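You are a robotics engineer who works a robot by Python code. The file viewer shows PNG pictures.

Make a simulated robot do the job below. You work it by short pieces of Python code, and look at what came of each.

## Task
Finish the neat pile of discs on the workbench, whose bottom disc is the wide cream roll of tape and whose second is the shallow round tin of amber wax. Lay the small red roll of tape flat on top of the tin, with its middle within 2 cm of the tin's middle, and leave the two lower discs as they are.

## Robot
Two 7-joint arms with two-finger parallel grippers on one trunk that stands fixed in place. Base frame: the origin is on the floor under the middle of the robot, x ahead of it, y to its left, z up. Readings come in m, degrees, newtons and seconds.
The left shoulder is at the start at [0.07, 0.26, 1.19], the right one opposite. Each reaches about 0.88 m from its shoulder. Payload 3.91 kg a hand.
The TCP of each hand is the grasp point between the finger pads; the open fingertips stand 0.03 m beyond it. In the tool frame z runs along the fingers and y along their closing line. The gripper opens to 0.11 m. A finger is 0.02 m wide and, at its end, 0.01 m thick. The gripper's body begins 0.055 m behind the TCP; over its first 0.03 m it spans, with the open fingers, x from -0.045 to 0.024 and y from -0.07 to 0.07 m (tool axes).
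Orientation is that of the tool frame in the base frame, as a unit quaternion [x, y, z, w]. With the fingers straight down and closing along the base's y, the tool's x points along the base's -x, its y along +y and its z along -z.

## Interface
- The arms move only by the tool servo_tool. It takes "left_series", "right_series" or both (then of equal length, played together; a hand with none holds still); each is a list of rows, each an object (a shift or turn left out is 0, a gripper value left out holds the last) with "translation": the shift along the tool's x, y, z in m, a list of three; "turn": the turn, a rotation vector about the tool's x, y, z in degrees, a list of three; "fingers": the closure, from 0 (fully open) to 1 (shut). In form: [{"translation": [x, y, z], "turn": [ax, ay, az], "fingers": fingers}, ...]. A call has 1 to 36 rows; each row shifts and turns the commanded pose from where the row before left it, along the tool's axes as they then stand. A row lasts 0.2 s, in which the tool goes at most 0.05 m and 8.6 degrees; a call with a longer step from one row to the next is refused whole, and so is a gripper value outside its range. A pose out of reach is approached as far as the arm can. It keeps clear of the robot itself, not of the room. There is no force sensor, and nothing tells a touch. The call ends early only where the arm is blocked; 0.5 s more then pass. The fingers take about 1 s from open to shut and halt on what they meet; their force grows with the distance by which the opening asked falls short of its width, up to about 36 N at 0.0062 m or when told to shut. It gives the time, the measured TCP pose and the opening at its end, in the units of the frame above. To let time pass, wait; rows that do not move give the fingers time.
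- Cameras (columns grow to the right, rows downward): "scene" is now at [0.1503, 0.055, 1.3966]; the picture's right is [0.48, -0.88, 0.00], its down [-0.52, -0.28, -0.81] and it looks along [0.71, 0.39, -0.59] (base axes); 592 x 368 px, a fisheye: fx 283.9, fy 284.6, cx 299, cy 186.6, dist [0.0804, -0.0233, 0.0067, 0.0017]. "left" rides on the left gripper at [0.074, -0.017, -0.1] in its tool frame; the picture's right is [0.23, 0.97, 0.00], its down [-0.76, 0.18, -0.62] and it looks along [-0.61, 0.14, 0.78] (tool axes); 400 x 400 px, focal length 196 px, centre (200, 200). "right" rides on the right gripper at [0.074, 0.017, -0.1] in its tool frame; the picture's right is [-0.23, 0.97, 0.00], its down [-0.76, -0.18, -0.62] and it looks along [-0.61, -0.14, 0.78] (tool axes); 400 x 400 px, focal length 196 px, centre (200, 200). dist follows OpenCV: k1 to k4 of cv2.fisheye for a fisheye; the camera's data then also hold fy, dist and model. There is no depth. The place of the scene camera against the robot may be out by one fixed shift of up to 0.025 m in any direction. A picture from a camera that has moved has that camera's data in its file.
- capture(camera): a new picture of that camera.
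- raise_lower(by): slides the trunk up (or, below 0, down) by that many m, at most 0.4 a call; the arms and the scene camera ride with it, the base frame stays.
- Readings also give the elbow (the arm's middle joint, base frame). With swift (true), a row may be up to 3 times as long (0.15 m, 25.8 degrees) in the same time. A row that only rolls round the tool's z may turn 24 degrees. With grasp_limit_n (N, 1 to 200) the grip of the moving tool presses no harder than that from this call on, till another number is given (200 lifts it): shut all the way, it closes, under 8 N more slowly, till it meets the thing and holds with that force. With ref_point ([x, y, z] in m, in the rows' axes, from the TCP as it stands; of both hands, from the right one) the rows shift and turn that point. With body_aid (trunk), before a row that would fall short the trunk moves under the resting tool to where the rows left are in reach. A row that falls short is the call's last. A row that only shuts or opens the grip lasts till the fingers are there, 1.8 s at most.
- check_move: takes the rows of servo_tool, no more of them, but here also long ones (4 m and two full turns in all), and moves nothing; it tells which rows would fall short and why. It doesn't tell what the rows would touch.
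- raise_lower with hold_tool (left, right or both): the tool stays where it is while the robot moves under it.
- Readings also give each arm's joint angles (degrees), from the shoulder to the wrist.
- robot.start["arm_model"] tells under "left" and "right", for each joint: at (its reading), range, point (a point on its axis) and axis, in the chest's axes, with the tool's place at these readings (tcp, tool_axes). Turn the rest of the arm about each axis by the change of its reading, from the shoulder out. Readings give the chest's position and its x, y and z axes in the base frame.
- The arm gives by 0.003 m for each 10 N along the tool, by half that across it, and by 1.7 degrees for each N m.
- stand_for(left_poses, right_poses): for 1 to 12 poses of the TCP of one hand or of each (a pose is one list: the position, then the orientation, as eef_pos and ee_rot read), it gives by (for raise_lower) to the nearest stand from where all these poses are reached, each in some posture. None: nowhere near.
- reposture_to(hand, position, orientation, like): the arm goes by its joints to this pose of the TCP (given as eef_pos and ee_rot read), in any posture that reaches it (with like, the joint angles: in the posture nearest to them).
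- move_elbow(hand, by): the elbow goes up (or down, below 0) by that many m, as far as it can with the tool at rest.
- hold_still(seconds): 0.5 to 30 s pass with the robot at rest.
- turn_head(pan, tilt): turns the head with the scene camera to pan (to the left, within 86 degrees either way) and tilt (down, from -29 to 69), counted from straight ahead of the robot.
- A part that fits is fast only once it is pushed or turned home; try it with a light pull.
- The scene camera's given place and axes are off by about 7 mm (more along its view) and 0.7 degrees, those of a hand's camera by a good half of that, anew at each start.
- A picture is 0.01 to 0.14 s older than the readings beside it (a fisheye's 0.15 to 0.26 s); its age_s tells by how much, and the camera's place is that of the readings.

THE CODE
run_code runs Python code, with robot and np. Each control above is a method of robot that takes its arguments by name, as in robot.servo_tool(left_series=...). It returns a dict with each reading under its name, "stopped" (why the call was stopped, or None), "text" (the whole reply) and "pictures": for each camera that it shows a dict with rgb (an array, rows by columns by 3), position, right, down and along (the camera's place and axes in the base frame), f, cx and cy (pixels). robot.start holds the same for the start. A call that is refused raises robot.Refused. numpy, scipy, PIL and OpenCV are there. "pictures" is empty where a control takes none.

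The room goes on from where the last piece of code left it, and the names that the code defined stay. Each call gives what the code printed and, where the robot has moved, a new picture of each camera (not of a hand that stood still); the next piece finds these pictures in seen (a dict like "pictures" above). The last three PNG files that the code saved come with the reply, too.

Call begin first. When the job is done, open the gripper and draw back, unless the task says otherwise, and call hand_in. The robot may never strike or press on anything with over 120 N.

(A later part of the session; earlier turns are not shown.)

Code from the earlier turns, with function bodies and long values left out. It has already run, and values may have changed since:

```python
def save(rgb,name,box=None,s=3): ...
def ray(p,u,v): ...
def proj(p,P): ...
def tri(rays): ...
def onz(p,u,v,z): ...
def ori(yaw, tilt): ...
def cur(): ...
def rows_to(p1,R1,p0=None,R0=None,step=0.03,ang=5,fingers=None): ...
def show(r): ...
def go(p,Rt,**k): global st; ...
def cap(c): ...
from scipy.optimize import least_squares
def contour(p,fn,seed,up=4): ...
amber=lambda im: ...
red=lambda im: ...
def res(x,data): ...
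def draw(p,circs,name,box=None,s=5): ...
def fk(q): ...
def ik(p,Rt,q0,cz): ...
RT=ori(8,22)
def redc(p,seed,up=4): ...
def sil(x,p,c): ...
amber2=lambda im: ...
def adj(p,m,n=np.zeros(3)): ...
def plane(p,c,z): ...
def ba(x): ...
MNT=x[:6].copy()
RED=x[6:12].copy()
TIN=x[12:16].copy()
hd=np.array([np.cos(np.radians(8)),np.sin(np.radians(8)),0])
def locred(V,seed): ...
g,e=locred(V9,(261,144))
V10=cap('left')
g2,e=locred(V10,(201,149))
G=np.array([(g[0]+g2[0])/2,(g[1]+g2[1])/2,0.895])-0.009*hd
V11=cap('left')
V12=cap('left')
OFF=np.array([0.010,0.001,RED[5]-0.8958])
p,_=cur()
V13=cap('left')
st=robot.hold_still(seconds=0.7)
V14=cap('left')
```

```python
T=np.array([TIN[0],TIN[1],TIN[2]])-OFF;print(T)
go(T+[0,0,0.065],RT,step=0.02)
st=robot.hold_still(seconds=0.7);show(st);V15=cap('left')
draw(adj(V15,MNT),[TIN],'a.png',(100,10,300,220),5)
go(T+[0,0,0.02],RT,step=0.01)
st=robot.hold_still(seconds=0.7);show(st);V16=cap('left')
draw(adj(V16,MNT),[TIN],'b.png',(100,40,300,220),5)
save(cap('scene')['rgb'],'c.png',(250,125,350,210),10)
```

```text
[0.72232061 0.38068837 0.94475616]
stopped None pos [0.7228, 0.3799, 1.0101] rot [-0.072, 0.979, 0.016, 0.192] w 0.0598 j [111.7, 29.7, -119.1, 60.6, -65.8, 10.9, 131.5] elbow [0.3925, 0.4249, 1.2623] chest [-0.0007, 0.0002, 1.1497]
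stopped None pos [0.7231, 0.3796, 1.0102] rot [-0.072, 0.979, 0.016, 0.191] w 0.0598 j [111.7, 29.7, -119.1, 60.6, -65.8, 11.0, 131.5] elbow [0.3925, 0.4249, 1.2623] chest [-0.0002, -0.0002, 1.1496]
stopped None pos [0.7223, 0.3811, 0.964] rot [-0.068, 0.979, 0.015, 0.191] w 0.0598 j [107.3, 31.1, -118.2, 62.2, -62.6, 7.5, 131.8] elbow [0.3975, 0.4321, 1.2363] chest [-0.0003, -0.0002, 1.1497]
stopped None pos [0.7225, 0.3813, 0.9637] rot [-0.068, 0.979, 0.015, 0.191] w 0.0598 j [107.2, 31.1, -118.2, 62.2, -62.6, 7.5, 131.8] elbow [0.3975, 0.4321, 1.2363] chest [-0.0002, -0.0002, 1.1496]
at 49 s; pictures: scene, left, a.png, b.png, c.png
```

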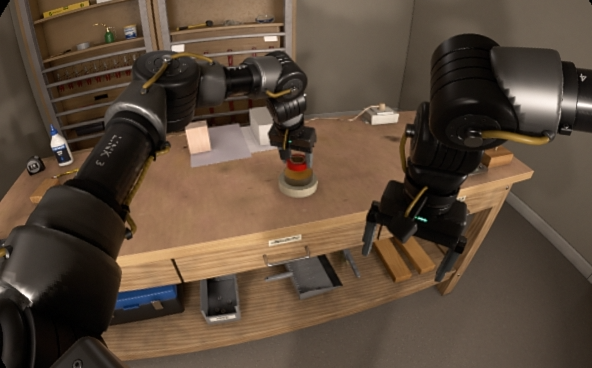

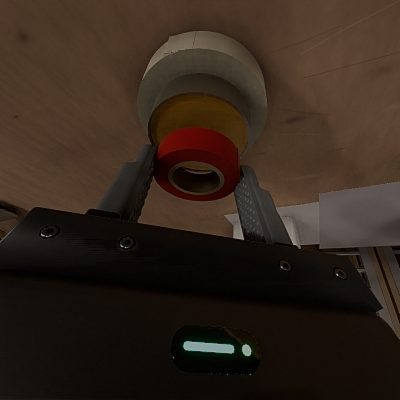

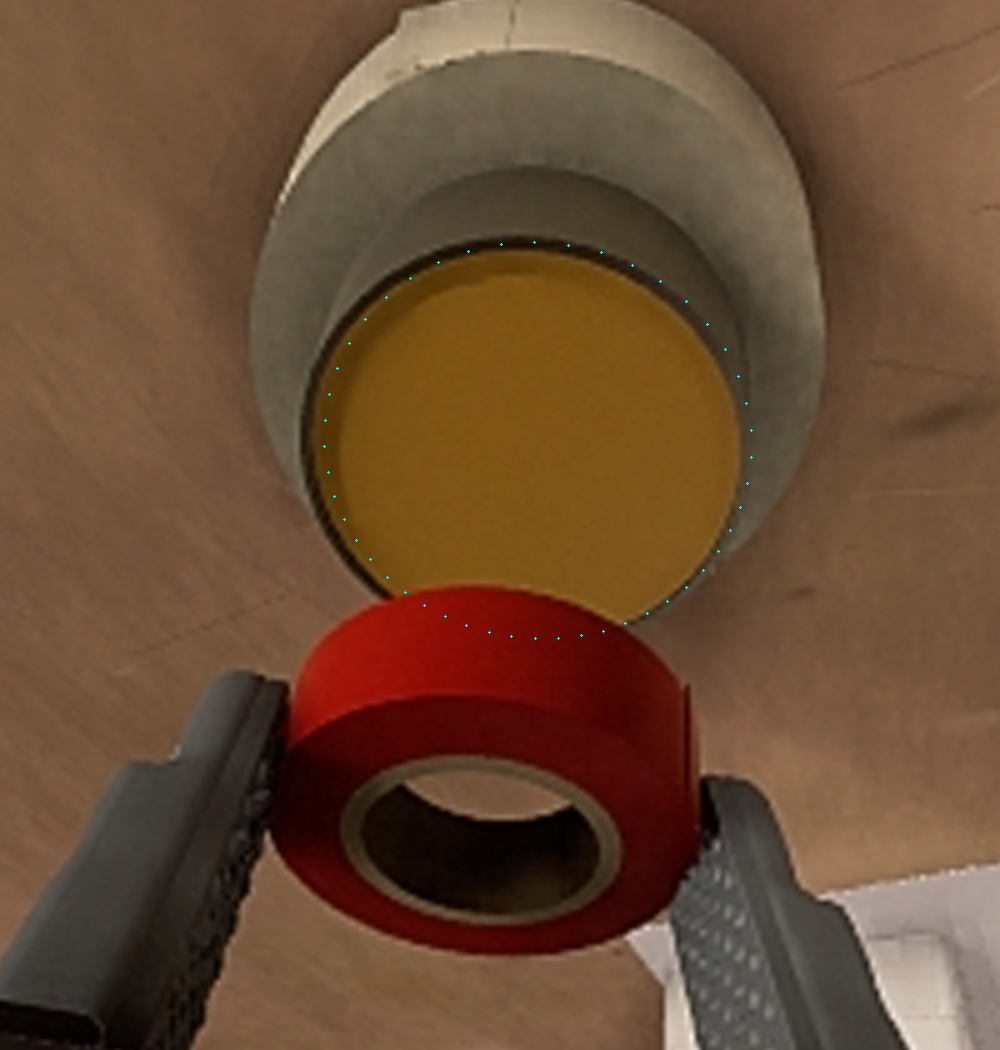

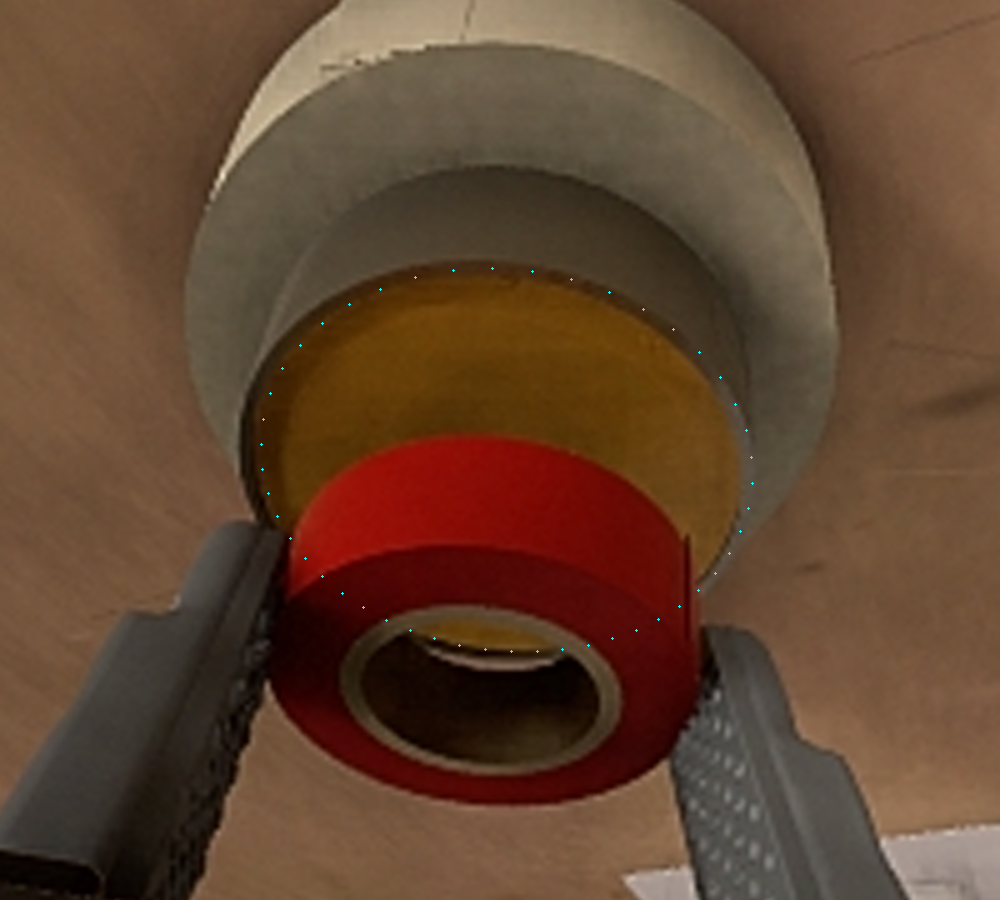

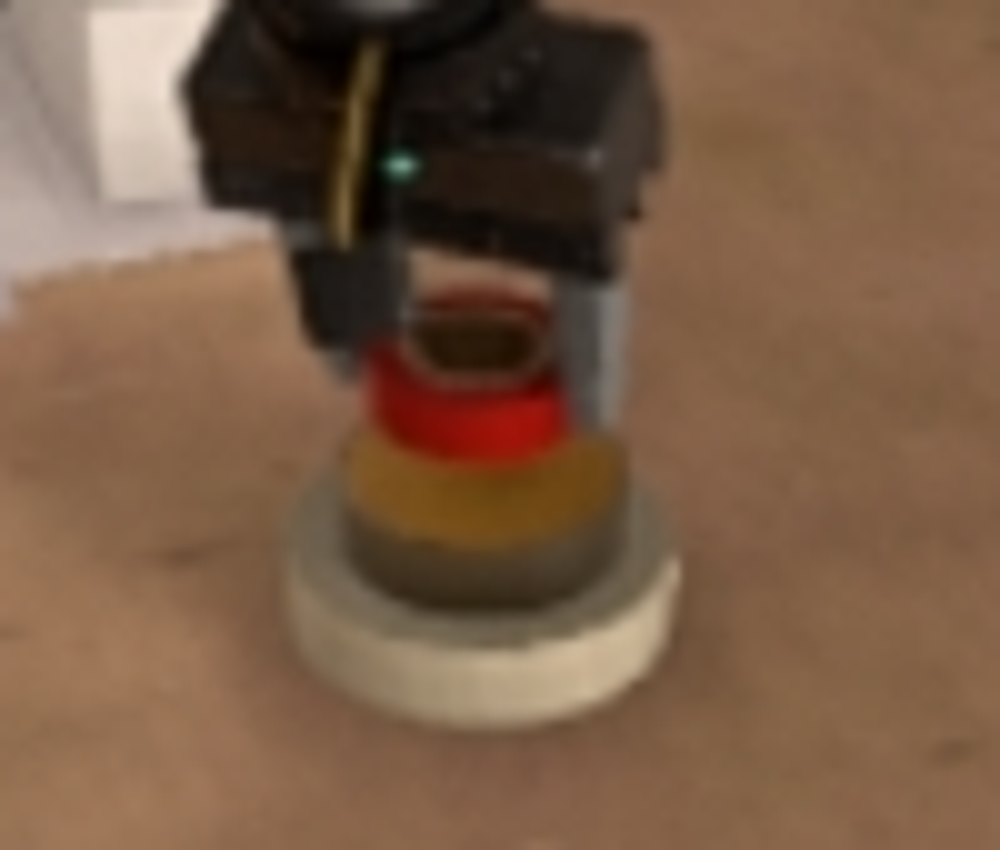

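```python
T2=T+[0.001,-0.002,0]
go(T2+[0,0,0.004],RT,step=0.003)
st=robot.hold_still(seconds=0.7);show(st);V17=cap('left')
TIN2=TIN+[0.001,-0.002,0,0]
draw(adj(V17,MNT),[TIN2],'b.png',(120,60,280,220),7)
save(cap('scene')['rgb'],'c.png',(250,125,350,210),10)
```

```text
stopped None pos [0.7232, 0.3788, 0.9499] rot [-0.068, 0.98, 0.013, 0.187] w 0.0598 j [105.6, 30.9, -117.8, 61.9, -61.8, 7.0, 131.9] elbow [0.4, 0.4337, 1.2277] chest [-0.0002, -0.0002, 1.1496]
stopped None pos [0.7232, 0.3788, 0.95] rot [-0.068, 0.98, 0.013, 0.187] w 0.0598 j [105.6, 30.9, -117.8, 61.9, -61.8, 7.0, 131.9] elbow [0.4, 0.4337, 1.2277] chest [-0.0002, -0.0001, 1.1496]
at 52 s; pictures: scene, left, b.png, c.png
```

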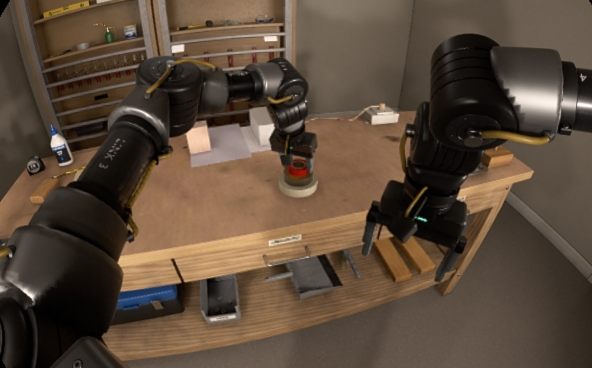

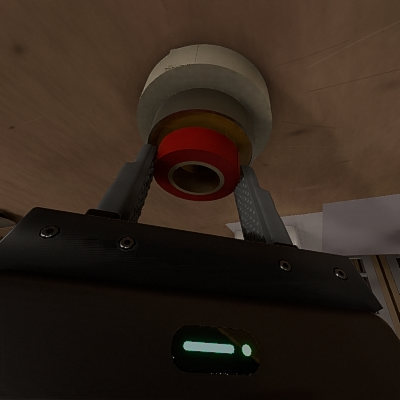

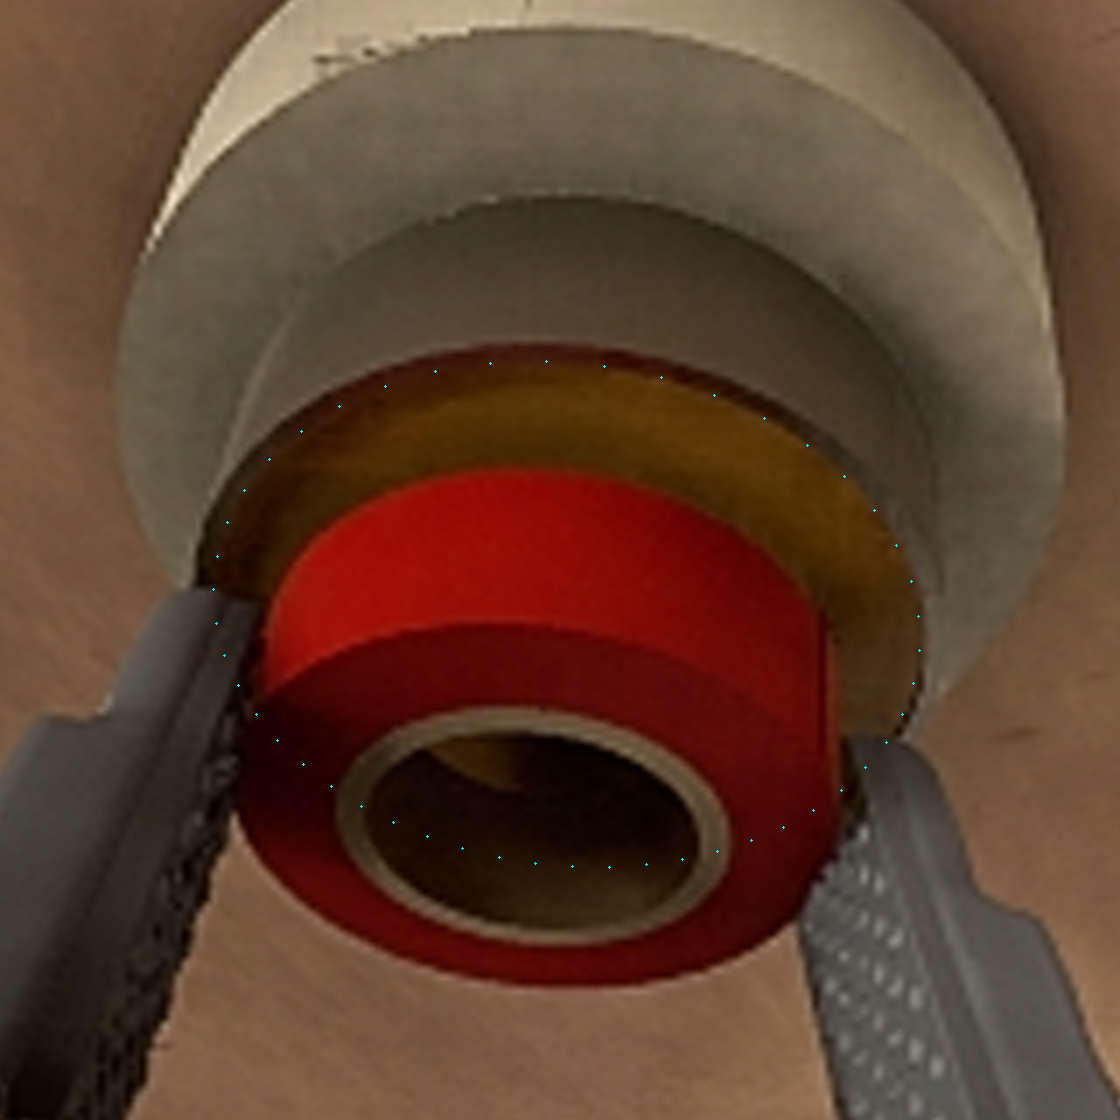

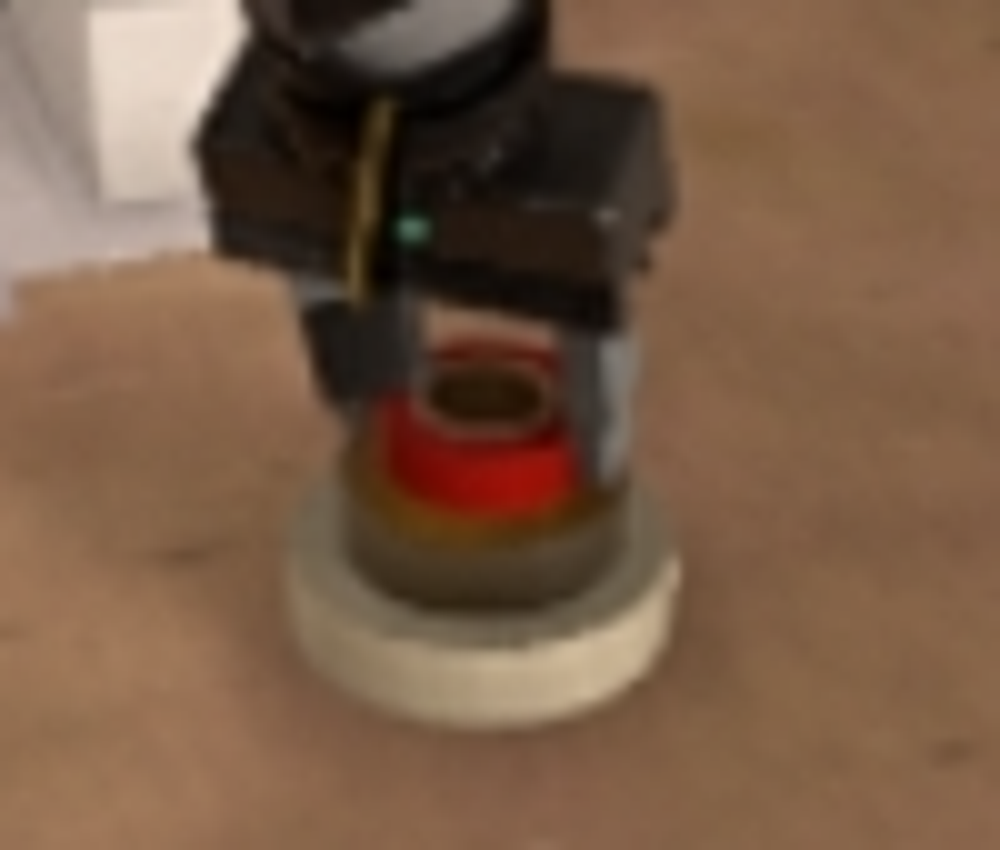

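```python
def edge(V,c0,c1,r0,r1,ch):
    im=V['rgb'].astype(float)
    prof=ch(im)[r0:r1,c0:c1].mean(1);d=np.abs(np.diff(prof));k=d.argmax();s=slice(max(k-1,0),k+2)
    return r0+(d[s]*np.arange(len(d))[s]).sum()/d[s].sum()
def meas(V): return round(edge(V,194,206,56,76,lambda im:im.sum(2)),2),round(edge(V,192,200,120,135,lambda im:im[...,0]-im[...,1]),2),round(edge(V,192,200,140,156,lambda im:im[...,0]),2)
print(meas(V17))
dn=[float(a) for a in RT.inv().apply([0,0,-0.0015])]
for i in range(4):
    robot.servo_tool(left_series=[{'translation':dn},{}]);st=robot.hold_still(seconds=0.5)
    V18=cap('left');print(st['left_eef_pos'],st['left_ee_rot'],meas(V18))
draw(adj(V18,MNT),[TIN2],'b.png',(120,60,280,220),7)
save(cap('scene')['rgb'],'c.png',(250,125,350,210),10)
```

```text
(np.float64(62.88), np.float64(126.04), np.float64(148.29))
[0.7232, 0.3771, 0.9488] [-0.068, 0.98, 0.013, 0.187] (np.float64(64.19), np.float64(126.05), np.float64(148.26))
[0.7221, 0.3781, 0.9465] [-0.068, 0.98, 0.013, 0.187] (np.float64(66.21), np.float64(126.07), np.float64(148.25))
[0.722, 0.3799, 0.9453] [-0.068, 0.98, 0.013, 0.187] (np.float64(66.89), np.float64(126.09), np.float64(148.24))
[0.7219, 0.3777, 0.9443] [-0.068, 0.98, 0.013, 0.187] (np.float64(69.99), np.float64(126.11), np.float64(148.25))
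at 56 s; pictures: scene, left, b.png, c.png
```

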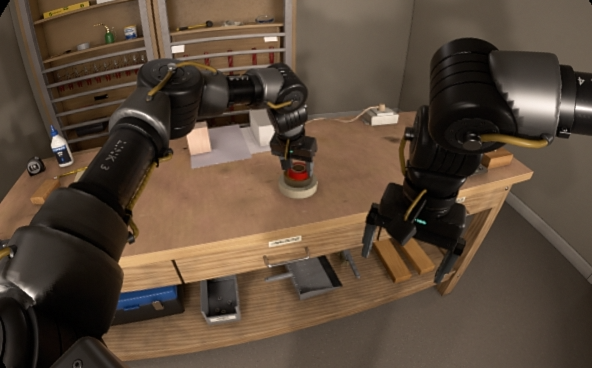

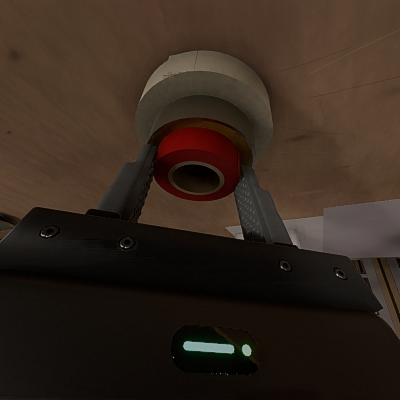

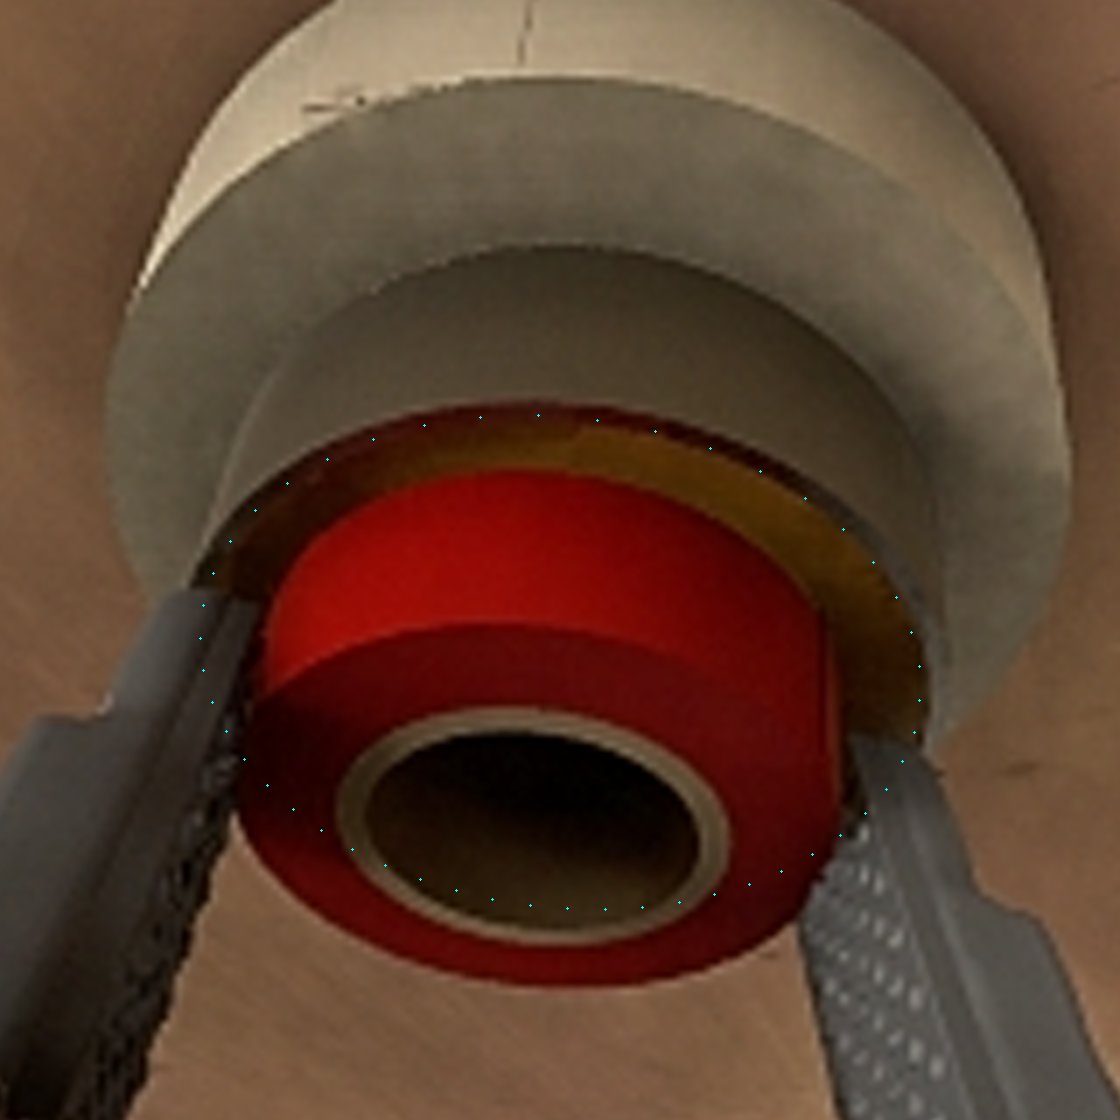

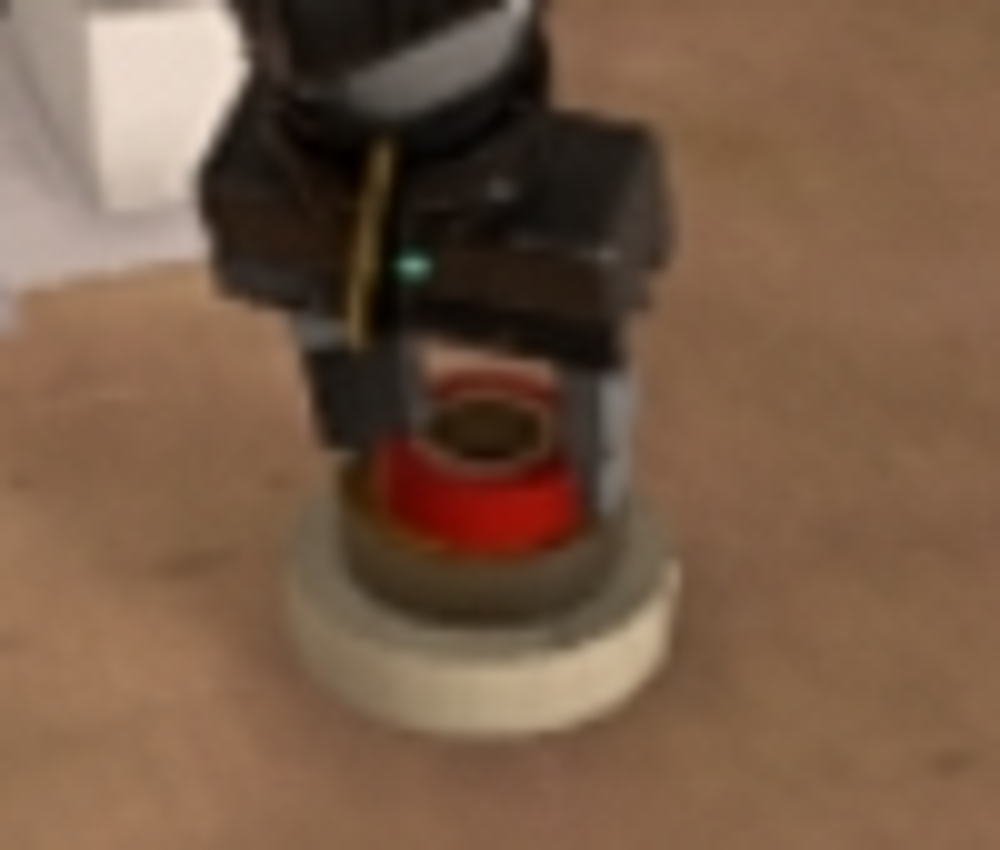

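```python
print(st['text'])
# wax edge points by hand (b.png, 7x from 120,60)
wp=np.array([[215,575],[255,520],[330,470],[430,436],[540,424],[640,433],[730,463],[810,512],[875,575],[912,640],[924,700],[918,745]])/7+[120,60]
A=adj(V18,MNT)
f=least_squares(lambda y:res([y[0],y[1],y[2],TIN[3]],[(A,wp)]),TIN[:3]);print('wax',f.x,np.std(f.fun))
o,i=redc(V18,(196,178))
f=least_squares(lambda y:res([y[0],y[1],y[2],RED[3]],[(A,i[::8])]),[0.732,0.38,0.927]);print('roll top',f.x,np.std(f.fun),'bottom',f.x[2]-0.0192)
```

```text
time_s: 56.3
left_eef_pos: [0.7219, 0.3777, 0.9443]
left_ee_rot: [-0.068, 0.98, 0.013, 0.187]
left_width: 0.0597
left_joint angles: [105.0, 31.0, -118.8, 62.6, -60.3, 6.7, 132.8]
left_elbow: [0.4005, 0.4307, 1.2272]
right_eef_pos: [0.454, 0.0457, 1.0378]
right_ee_rot: [-0.001, 1.0, 0.0, 0.0]
right_width: 0.1099
right_joint angles: [123.8, -6.6, -106.5, 93.5, -67.0, 32.2, -168.3]
right_elbow: [0.3857, -0.1903, 1.3538]
trunk travel left (down, up): [-0.66, 0.28]
chest position: [0.0001, 0.0005, 1.1534]
chest axes: [[1.0, 0.0, -0.0002], [0.0, 1.0, -0.0002], [0.0002, 0.0002, 1.0]]
head pan, tilt: [28.6, 36.3]
wax [0.73310658 0.37987414 0.90977392] 0.00021575698947817
roll top [0.63788541 0.35880816 1.0082008 ] 0.0 bottom 0.9890007951882164
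at 56 s; pictures: none, as the robot has not moved
```

```python
def meas(V): return round(edge(V,194,206,62,80,lambda im:im.sum(2)),2),round(edge(V,192,200,122,135,lambda im:im[...,0]-im[...,1]),2),round(edge(V,192,200,140,156,lambda im:im[...,0]),2)
print(meas(V18))
for i in range(1):
    robot.servo_tool(left_series=[{'translation':dn},{}]);st=robot.hold_still(seconds=0.5)
    V19=cap('left');print(st['left_eef_pos'],st['left_ee_rot'],st['chest position'],meas(V19))
draw(adj(V19,MNT),[],'b.png',(120,60,280,220),7)
```

```text
(np.float64(69.99), np.float64(126.11), np.float64(148.25))
[0.7222, 0.3781, 0.9414] [-0.068, 0.98, 0.012, 0.188] [-0.0001, 0.0005, 1.1534] (np.float64(69.94), np.float64(126.11), np.float64(148.25))
at 57 s; pictures: scene, b.png
```

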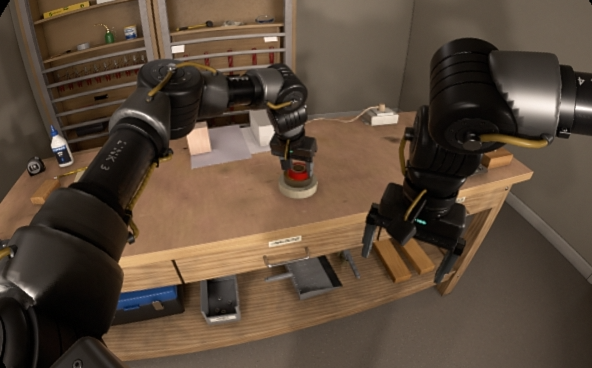

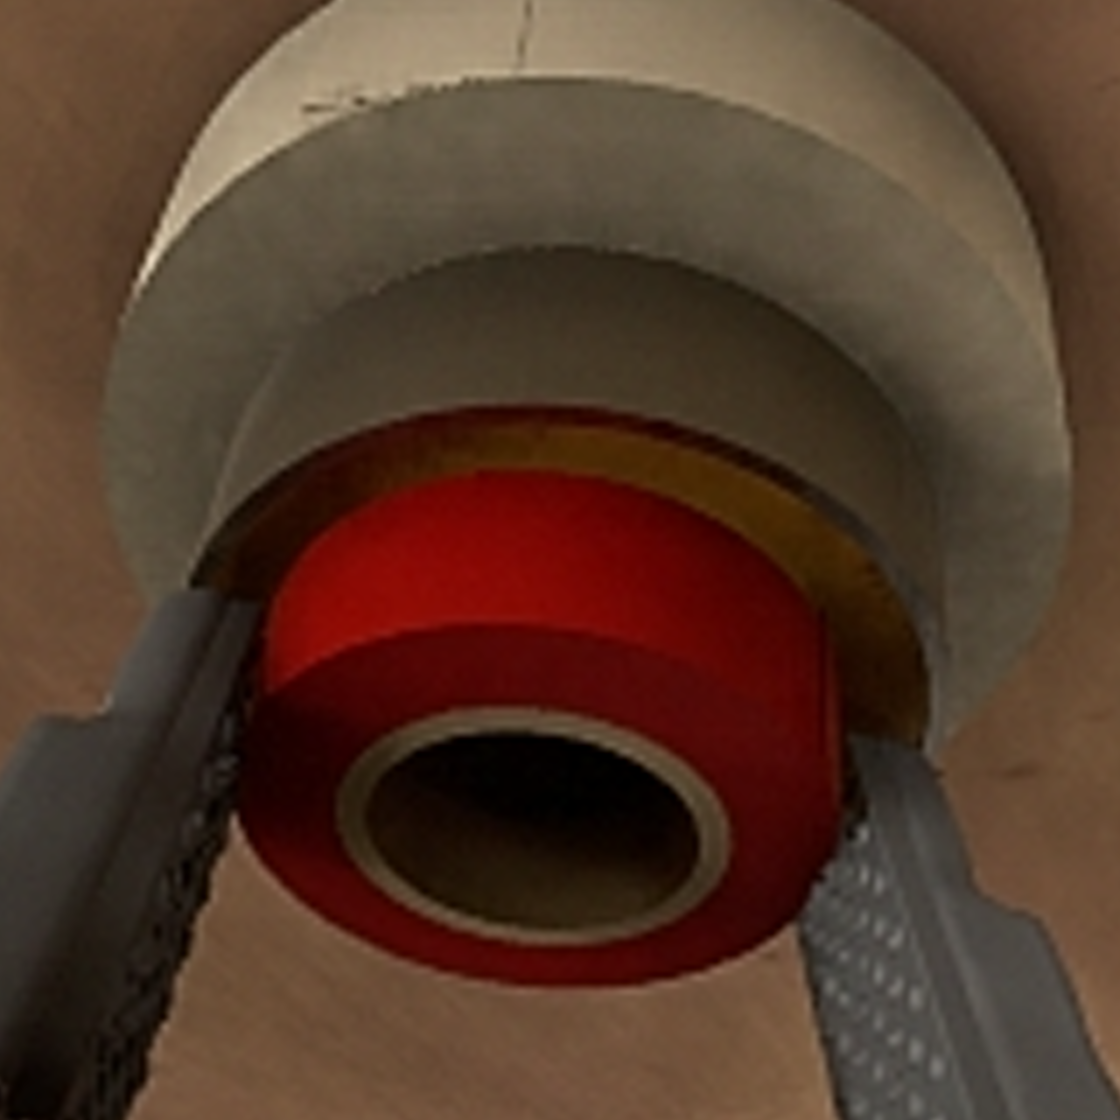

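```python
up=[float(a) for a in RT.inv().apply([0,0,0.001])]
st=robot.servo_tool(left_series=[{'translation':up},{}]);show(st)
st=robot.servo_tool(left_series=[{'fingers':0.42},{'fingers':0.35},{'fingers':0.25},{'fingers':0.1},{}]);show(st)
st=robot.hold_still(seconds=0.5);V20=cap('left')
draw(adj(V20,MNT),[],'a.png',(100,50,300,230),5)
p,_=cur()
if st['left_width']>0.085:
    go(p+[0,0,0.04],RT,step=0.008)
    go(p+[-0.02,0,0.085],RT,step=0.015,fingers=0.0)
st=robot.hold_still(seconds=1.0);V21=cap('left')
draw(adj(V21,MNT),[TIN2],'b.png',(110,10,290,190),6)
save(cap('scene')['rgb'],'c.png',(250,125,350,210),10)
```

```text
stopped None pos [0.7222, 0.3784, 0.9417] rot [-0.068, 0.98, 0.013, 0.187] w 0.0597 j [104.9, 31.0, -118.8, 62.4, -60.3, 6.8, 132.6] elbow [0.4005, 0.4307, 1.2272] chest [0.0001, 0.0005, 1.1533]
stopped None pos [0.7227, 0.3778, 0.9419] rot [-0.068, 0.98, 0.013, 0.187] w 0.0994 j [104.8, 30.8, -118.7, 62.1, -60.4, 6.8, 132.6] elbow [0.4014, 0.4298, 1.2257] chest [-0.0, 0.0005, 1.1534]
stopped None pos [0.7213, 0.3778, 0.9821] rot [-0.069, 0.979, 0.015, 0.192] w 0.0994 j [108.4, 30.8, -117.7, 62.1, -64.0, 8.0, 131.8] elbow [0.3943, 0.4298, 1.2452] chest [-0.0001, 0.0004, 1.1534]
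stopped None pos [0.7026, 0.3779, 1.027] rot [-0.069, 0.979, 0.012, 0.192] w 0.1102 j [115.1, 32.8, -118.4, 67.8, -67.5, 10.1, 134.2] elbow [0.3776, 0.4416, 1.273] chest [0.0001, -0.0001, 1.1477]
at 64 s; pictures: scene, left, a.png, b.png, c.png
```

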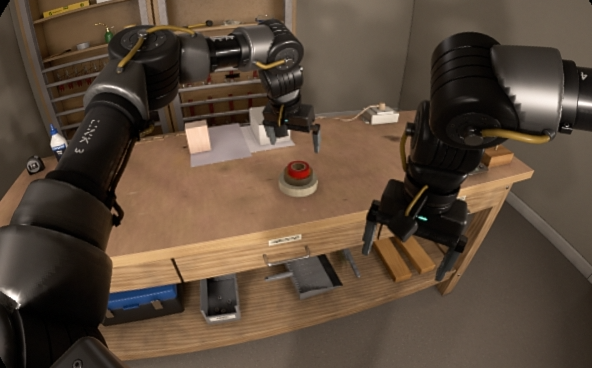

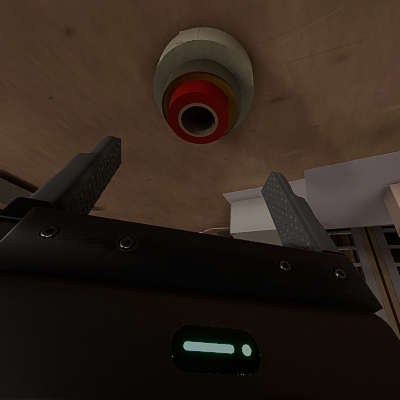

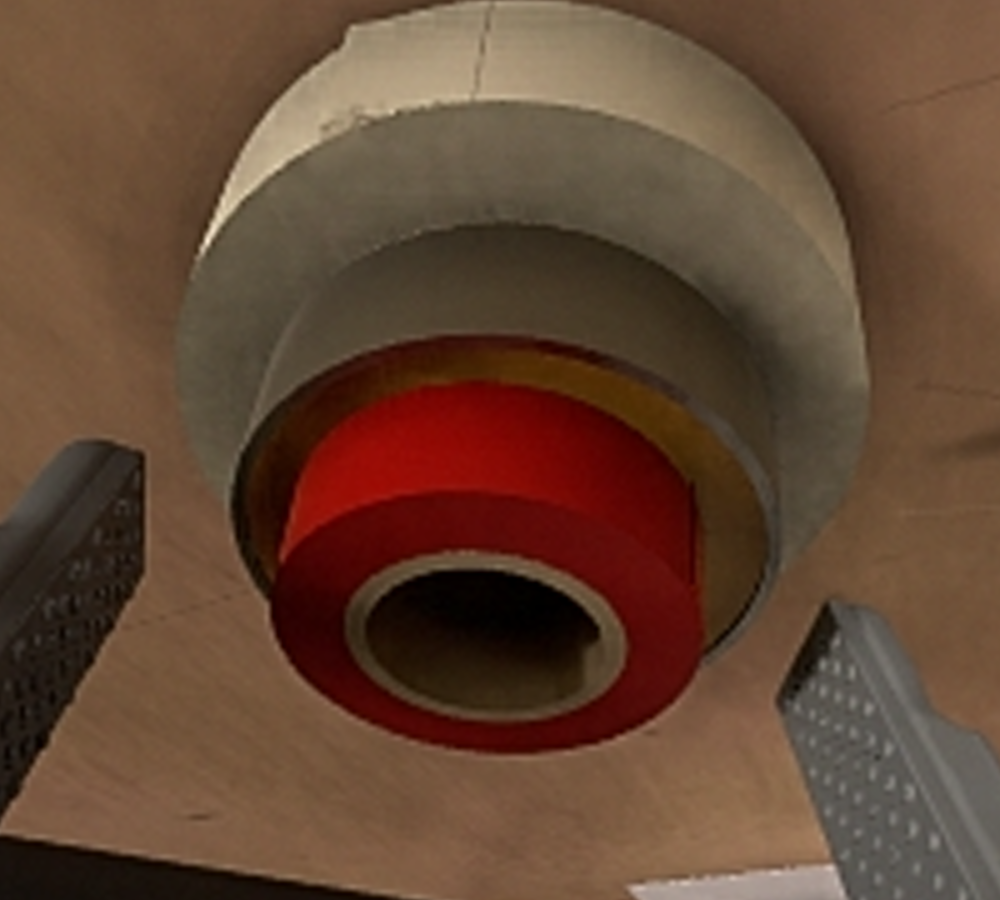

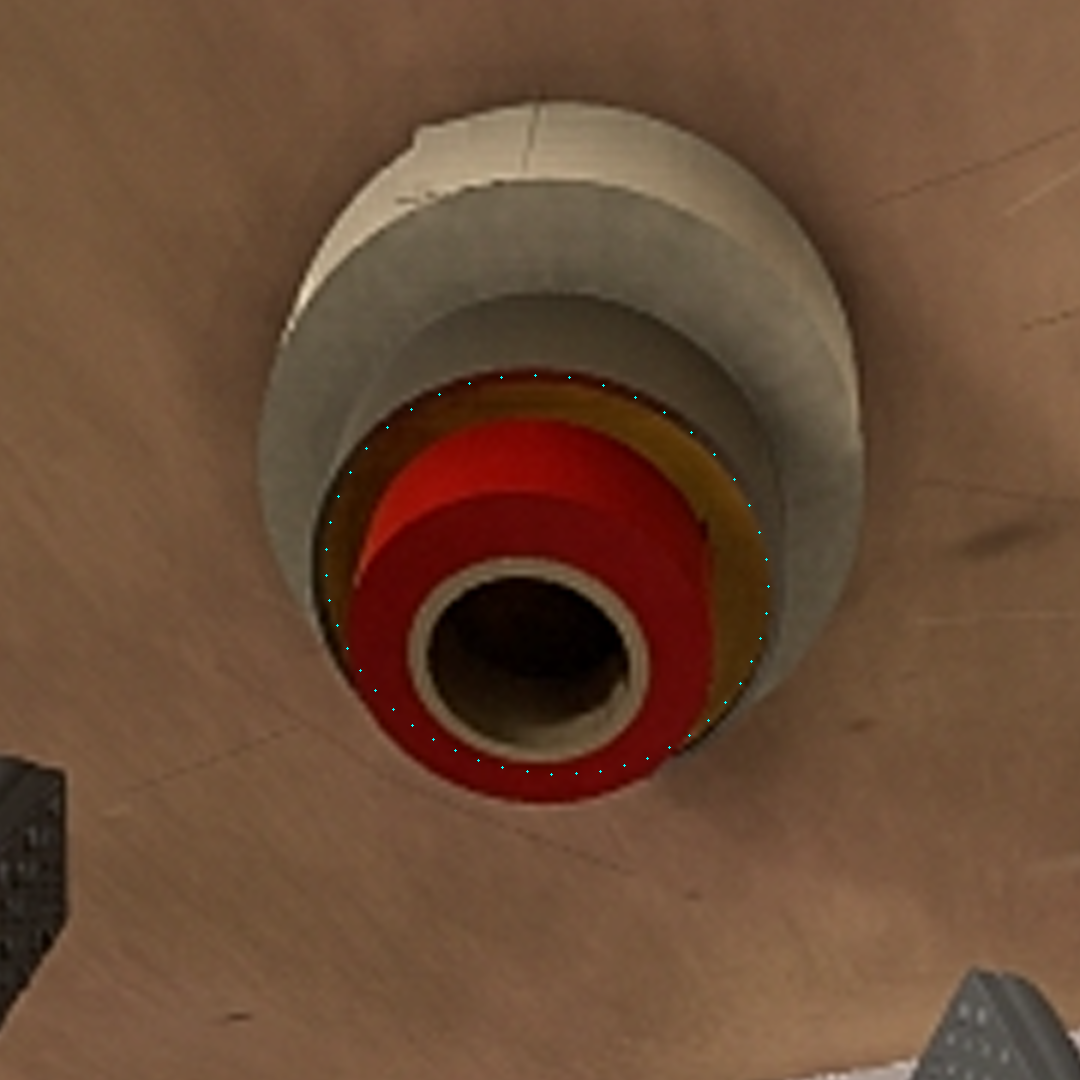

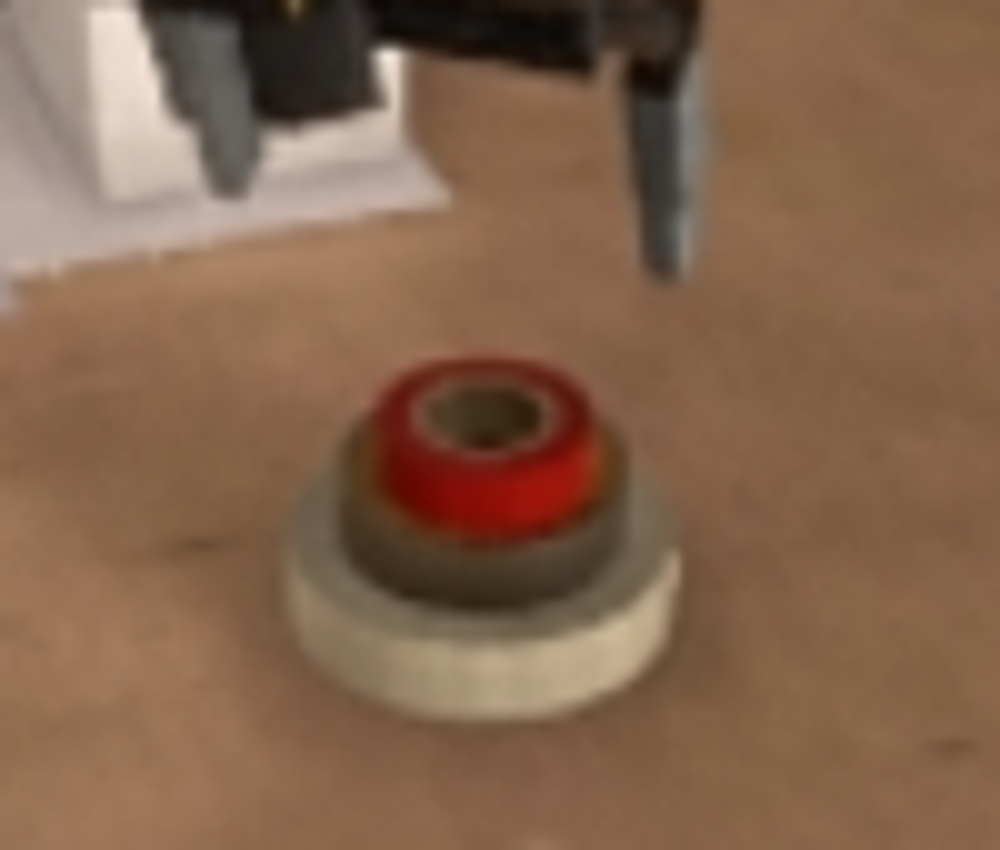

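```python
A=adj(V21,MNT)
cp=np.array([[408,655],[440,590],[525,557],[610,585],[650,665],[620,735],[535,762],[445,728]])/6+[110,10]
f=least_squares(lambda y:res([y[0],y[1],TIN[2]+0.0192,y[2]],[(A,cp)]),[0.732,0.38,0.02]);print('roll',f.x,np.std(f.fun),'offset',np.linalg.norm(f.x[:2]-TIN2[:2]))
print(robot.check_move(left_series=rows_to([0.52,0.44,1.10],RT))['text'])
go([0.52,0.44,1.10],RT)
st=robot.hold_still(seconds=3)
sc=cap('scene');save(sc['rgb'],'a.png',s=2.5);save(sc['rgb'],'b.png',(250,125,350,210),10)
```

```text
roll [0.73148111 0.37824054 0.02025941] 0.00029202744016054065 offset 0.002340935204100749
every row is in reach
stopped None pos [0.52, 0.4413, 1.1009] rot [-0.064, 0.98, 0.011, 0.19] w 0.1102 j [142.0, 56.2, -125.3, 108.8, -77.9, 10.5, 145.7] elbow [0.2255, 0.5582, 1.3231] chest [-0.0004, -0.0009, 1.1507]
at 69 s; pictures: scene, left, a.png, b.png
```

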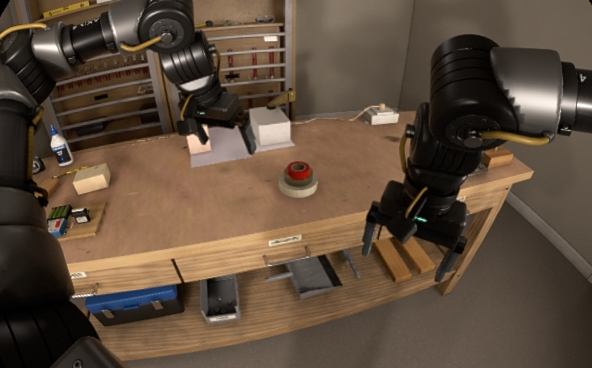

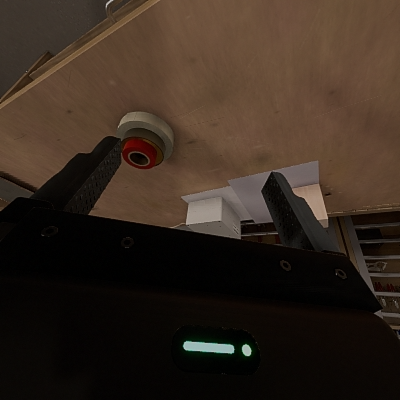

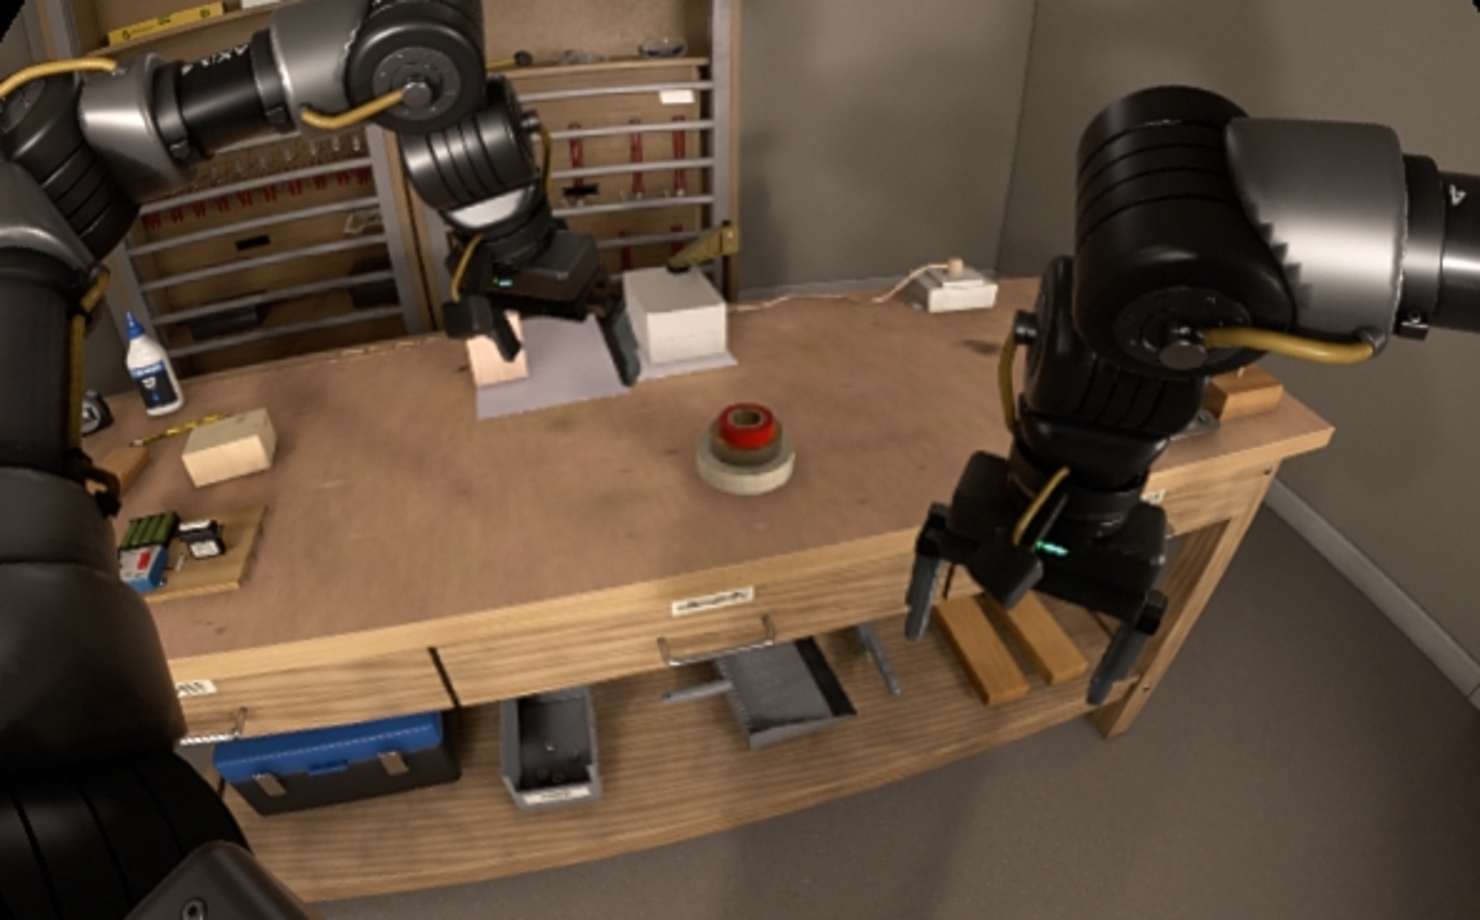

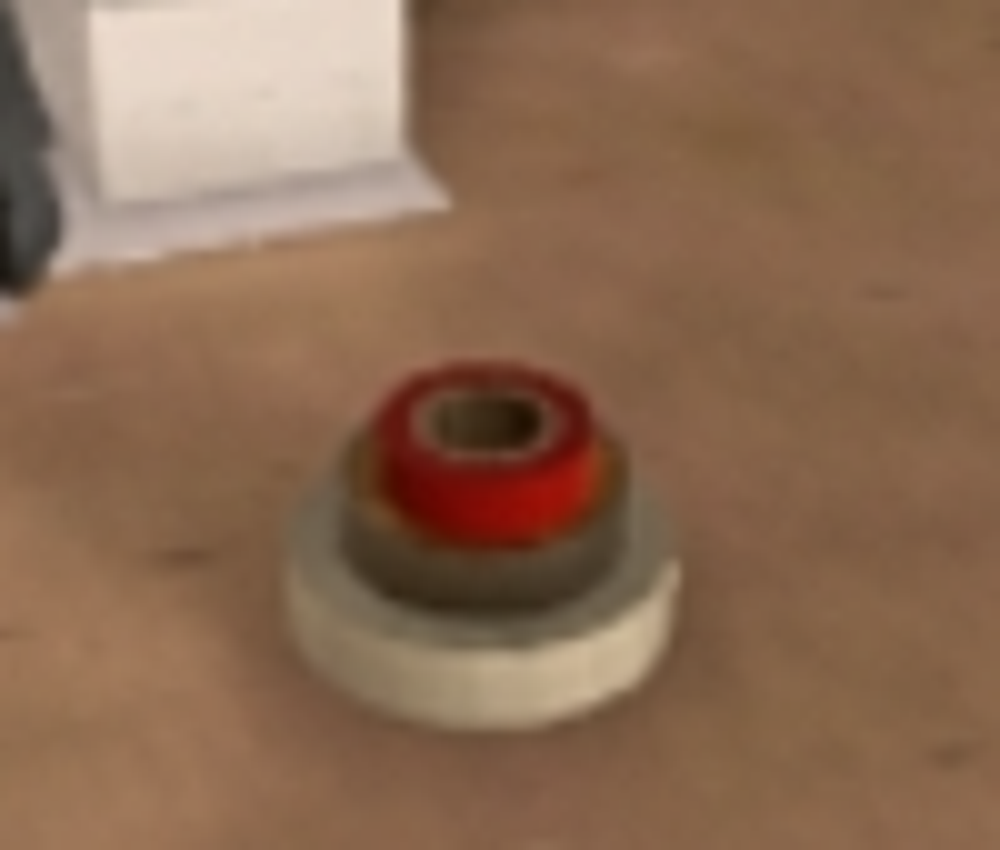

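Request:
hand_in()

```text
Handed in.
```

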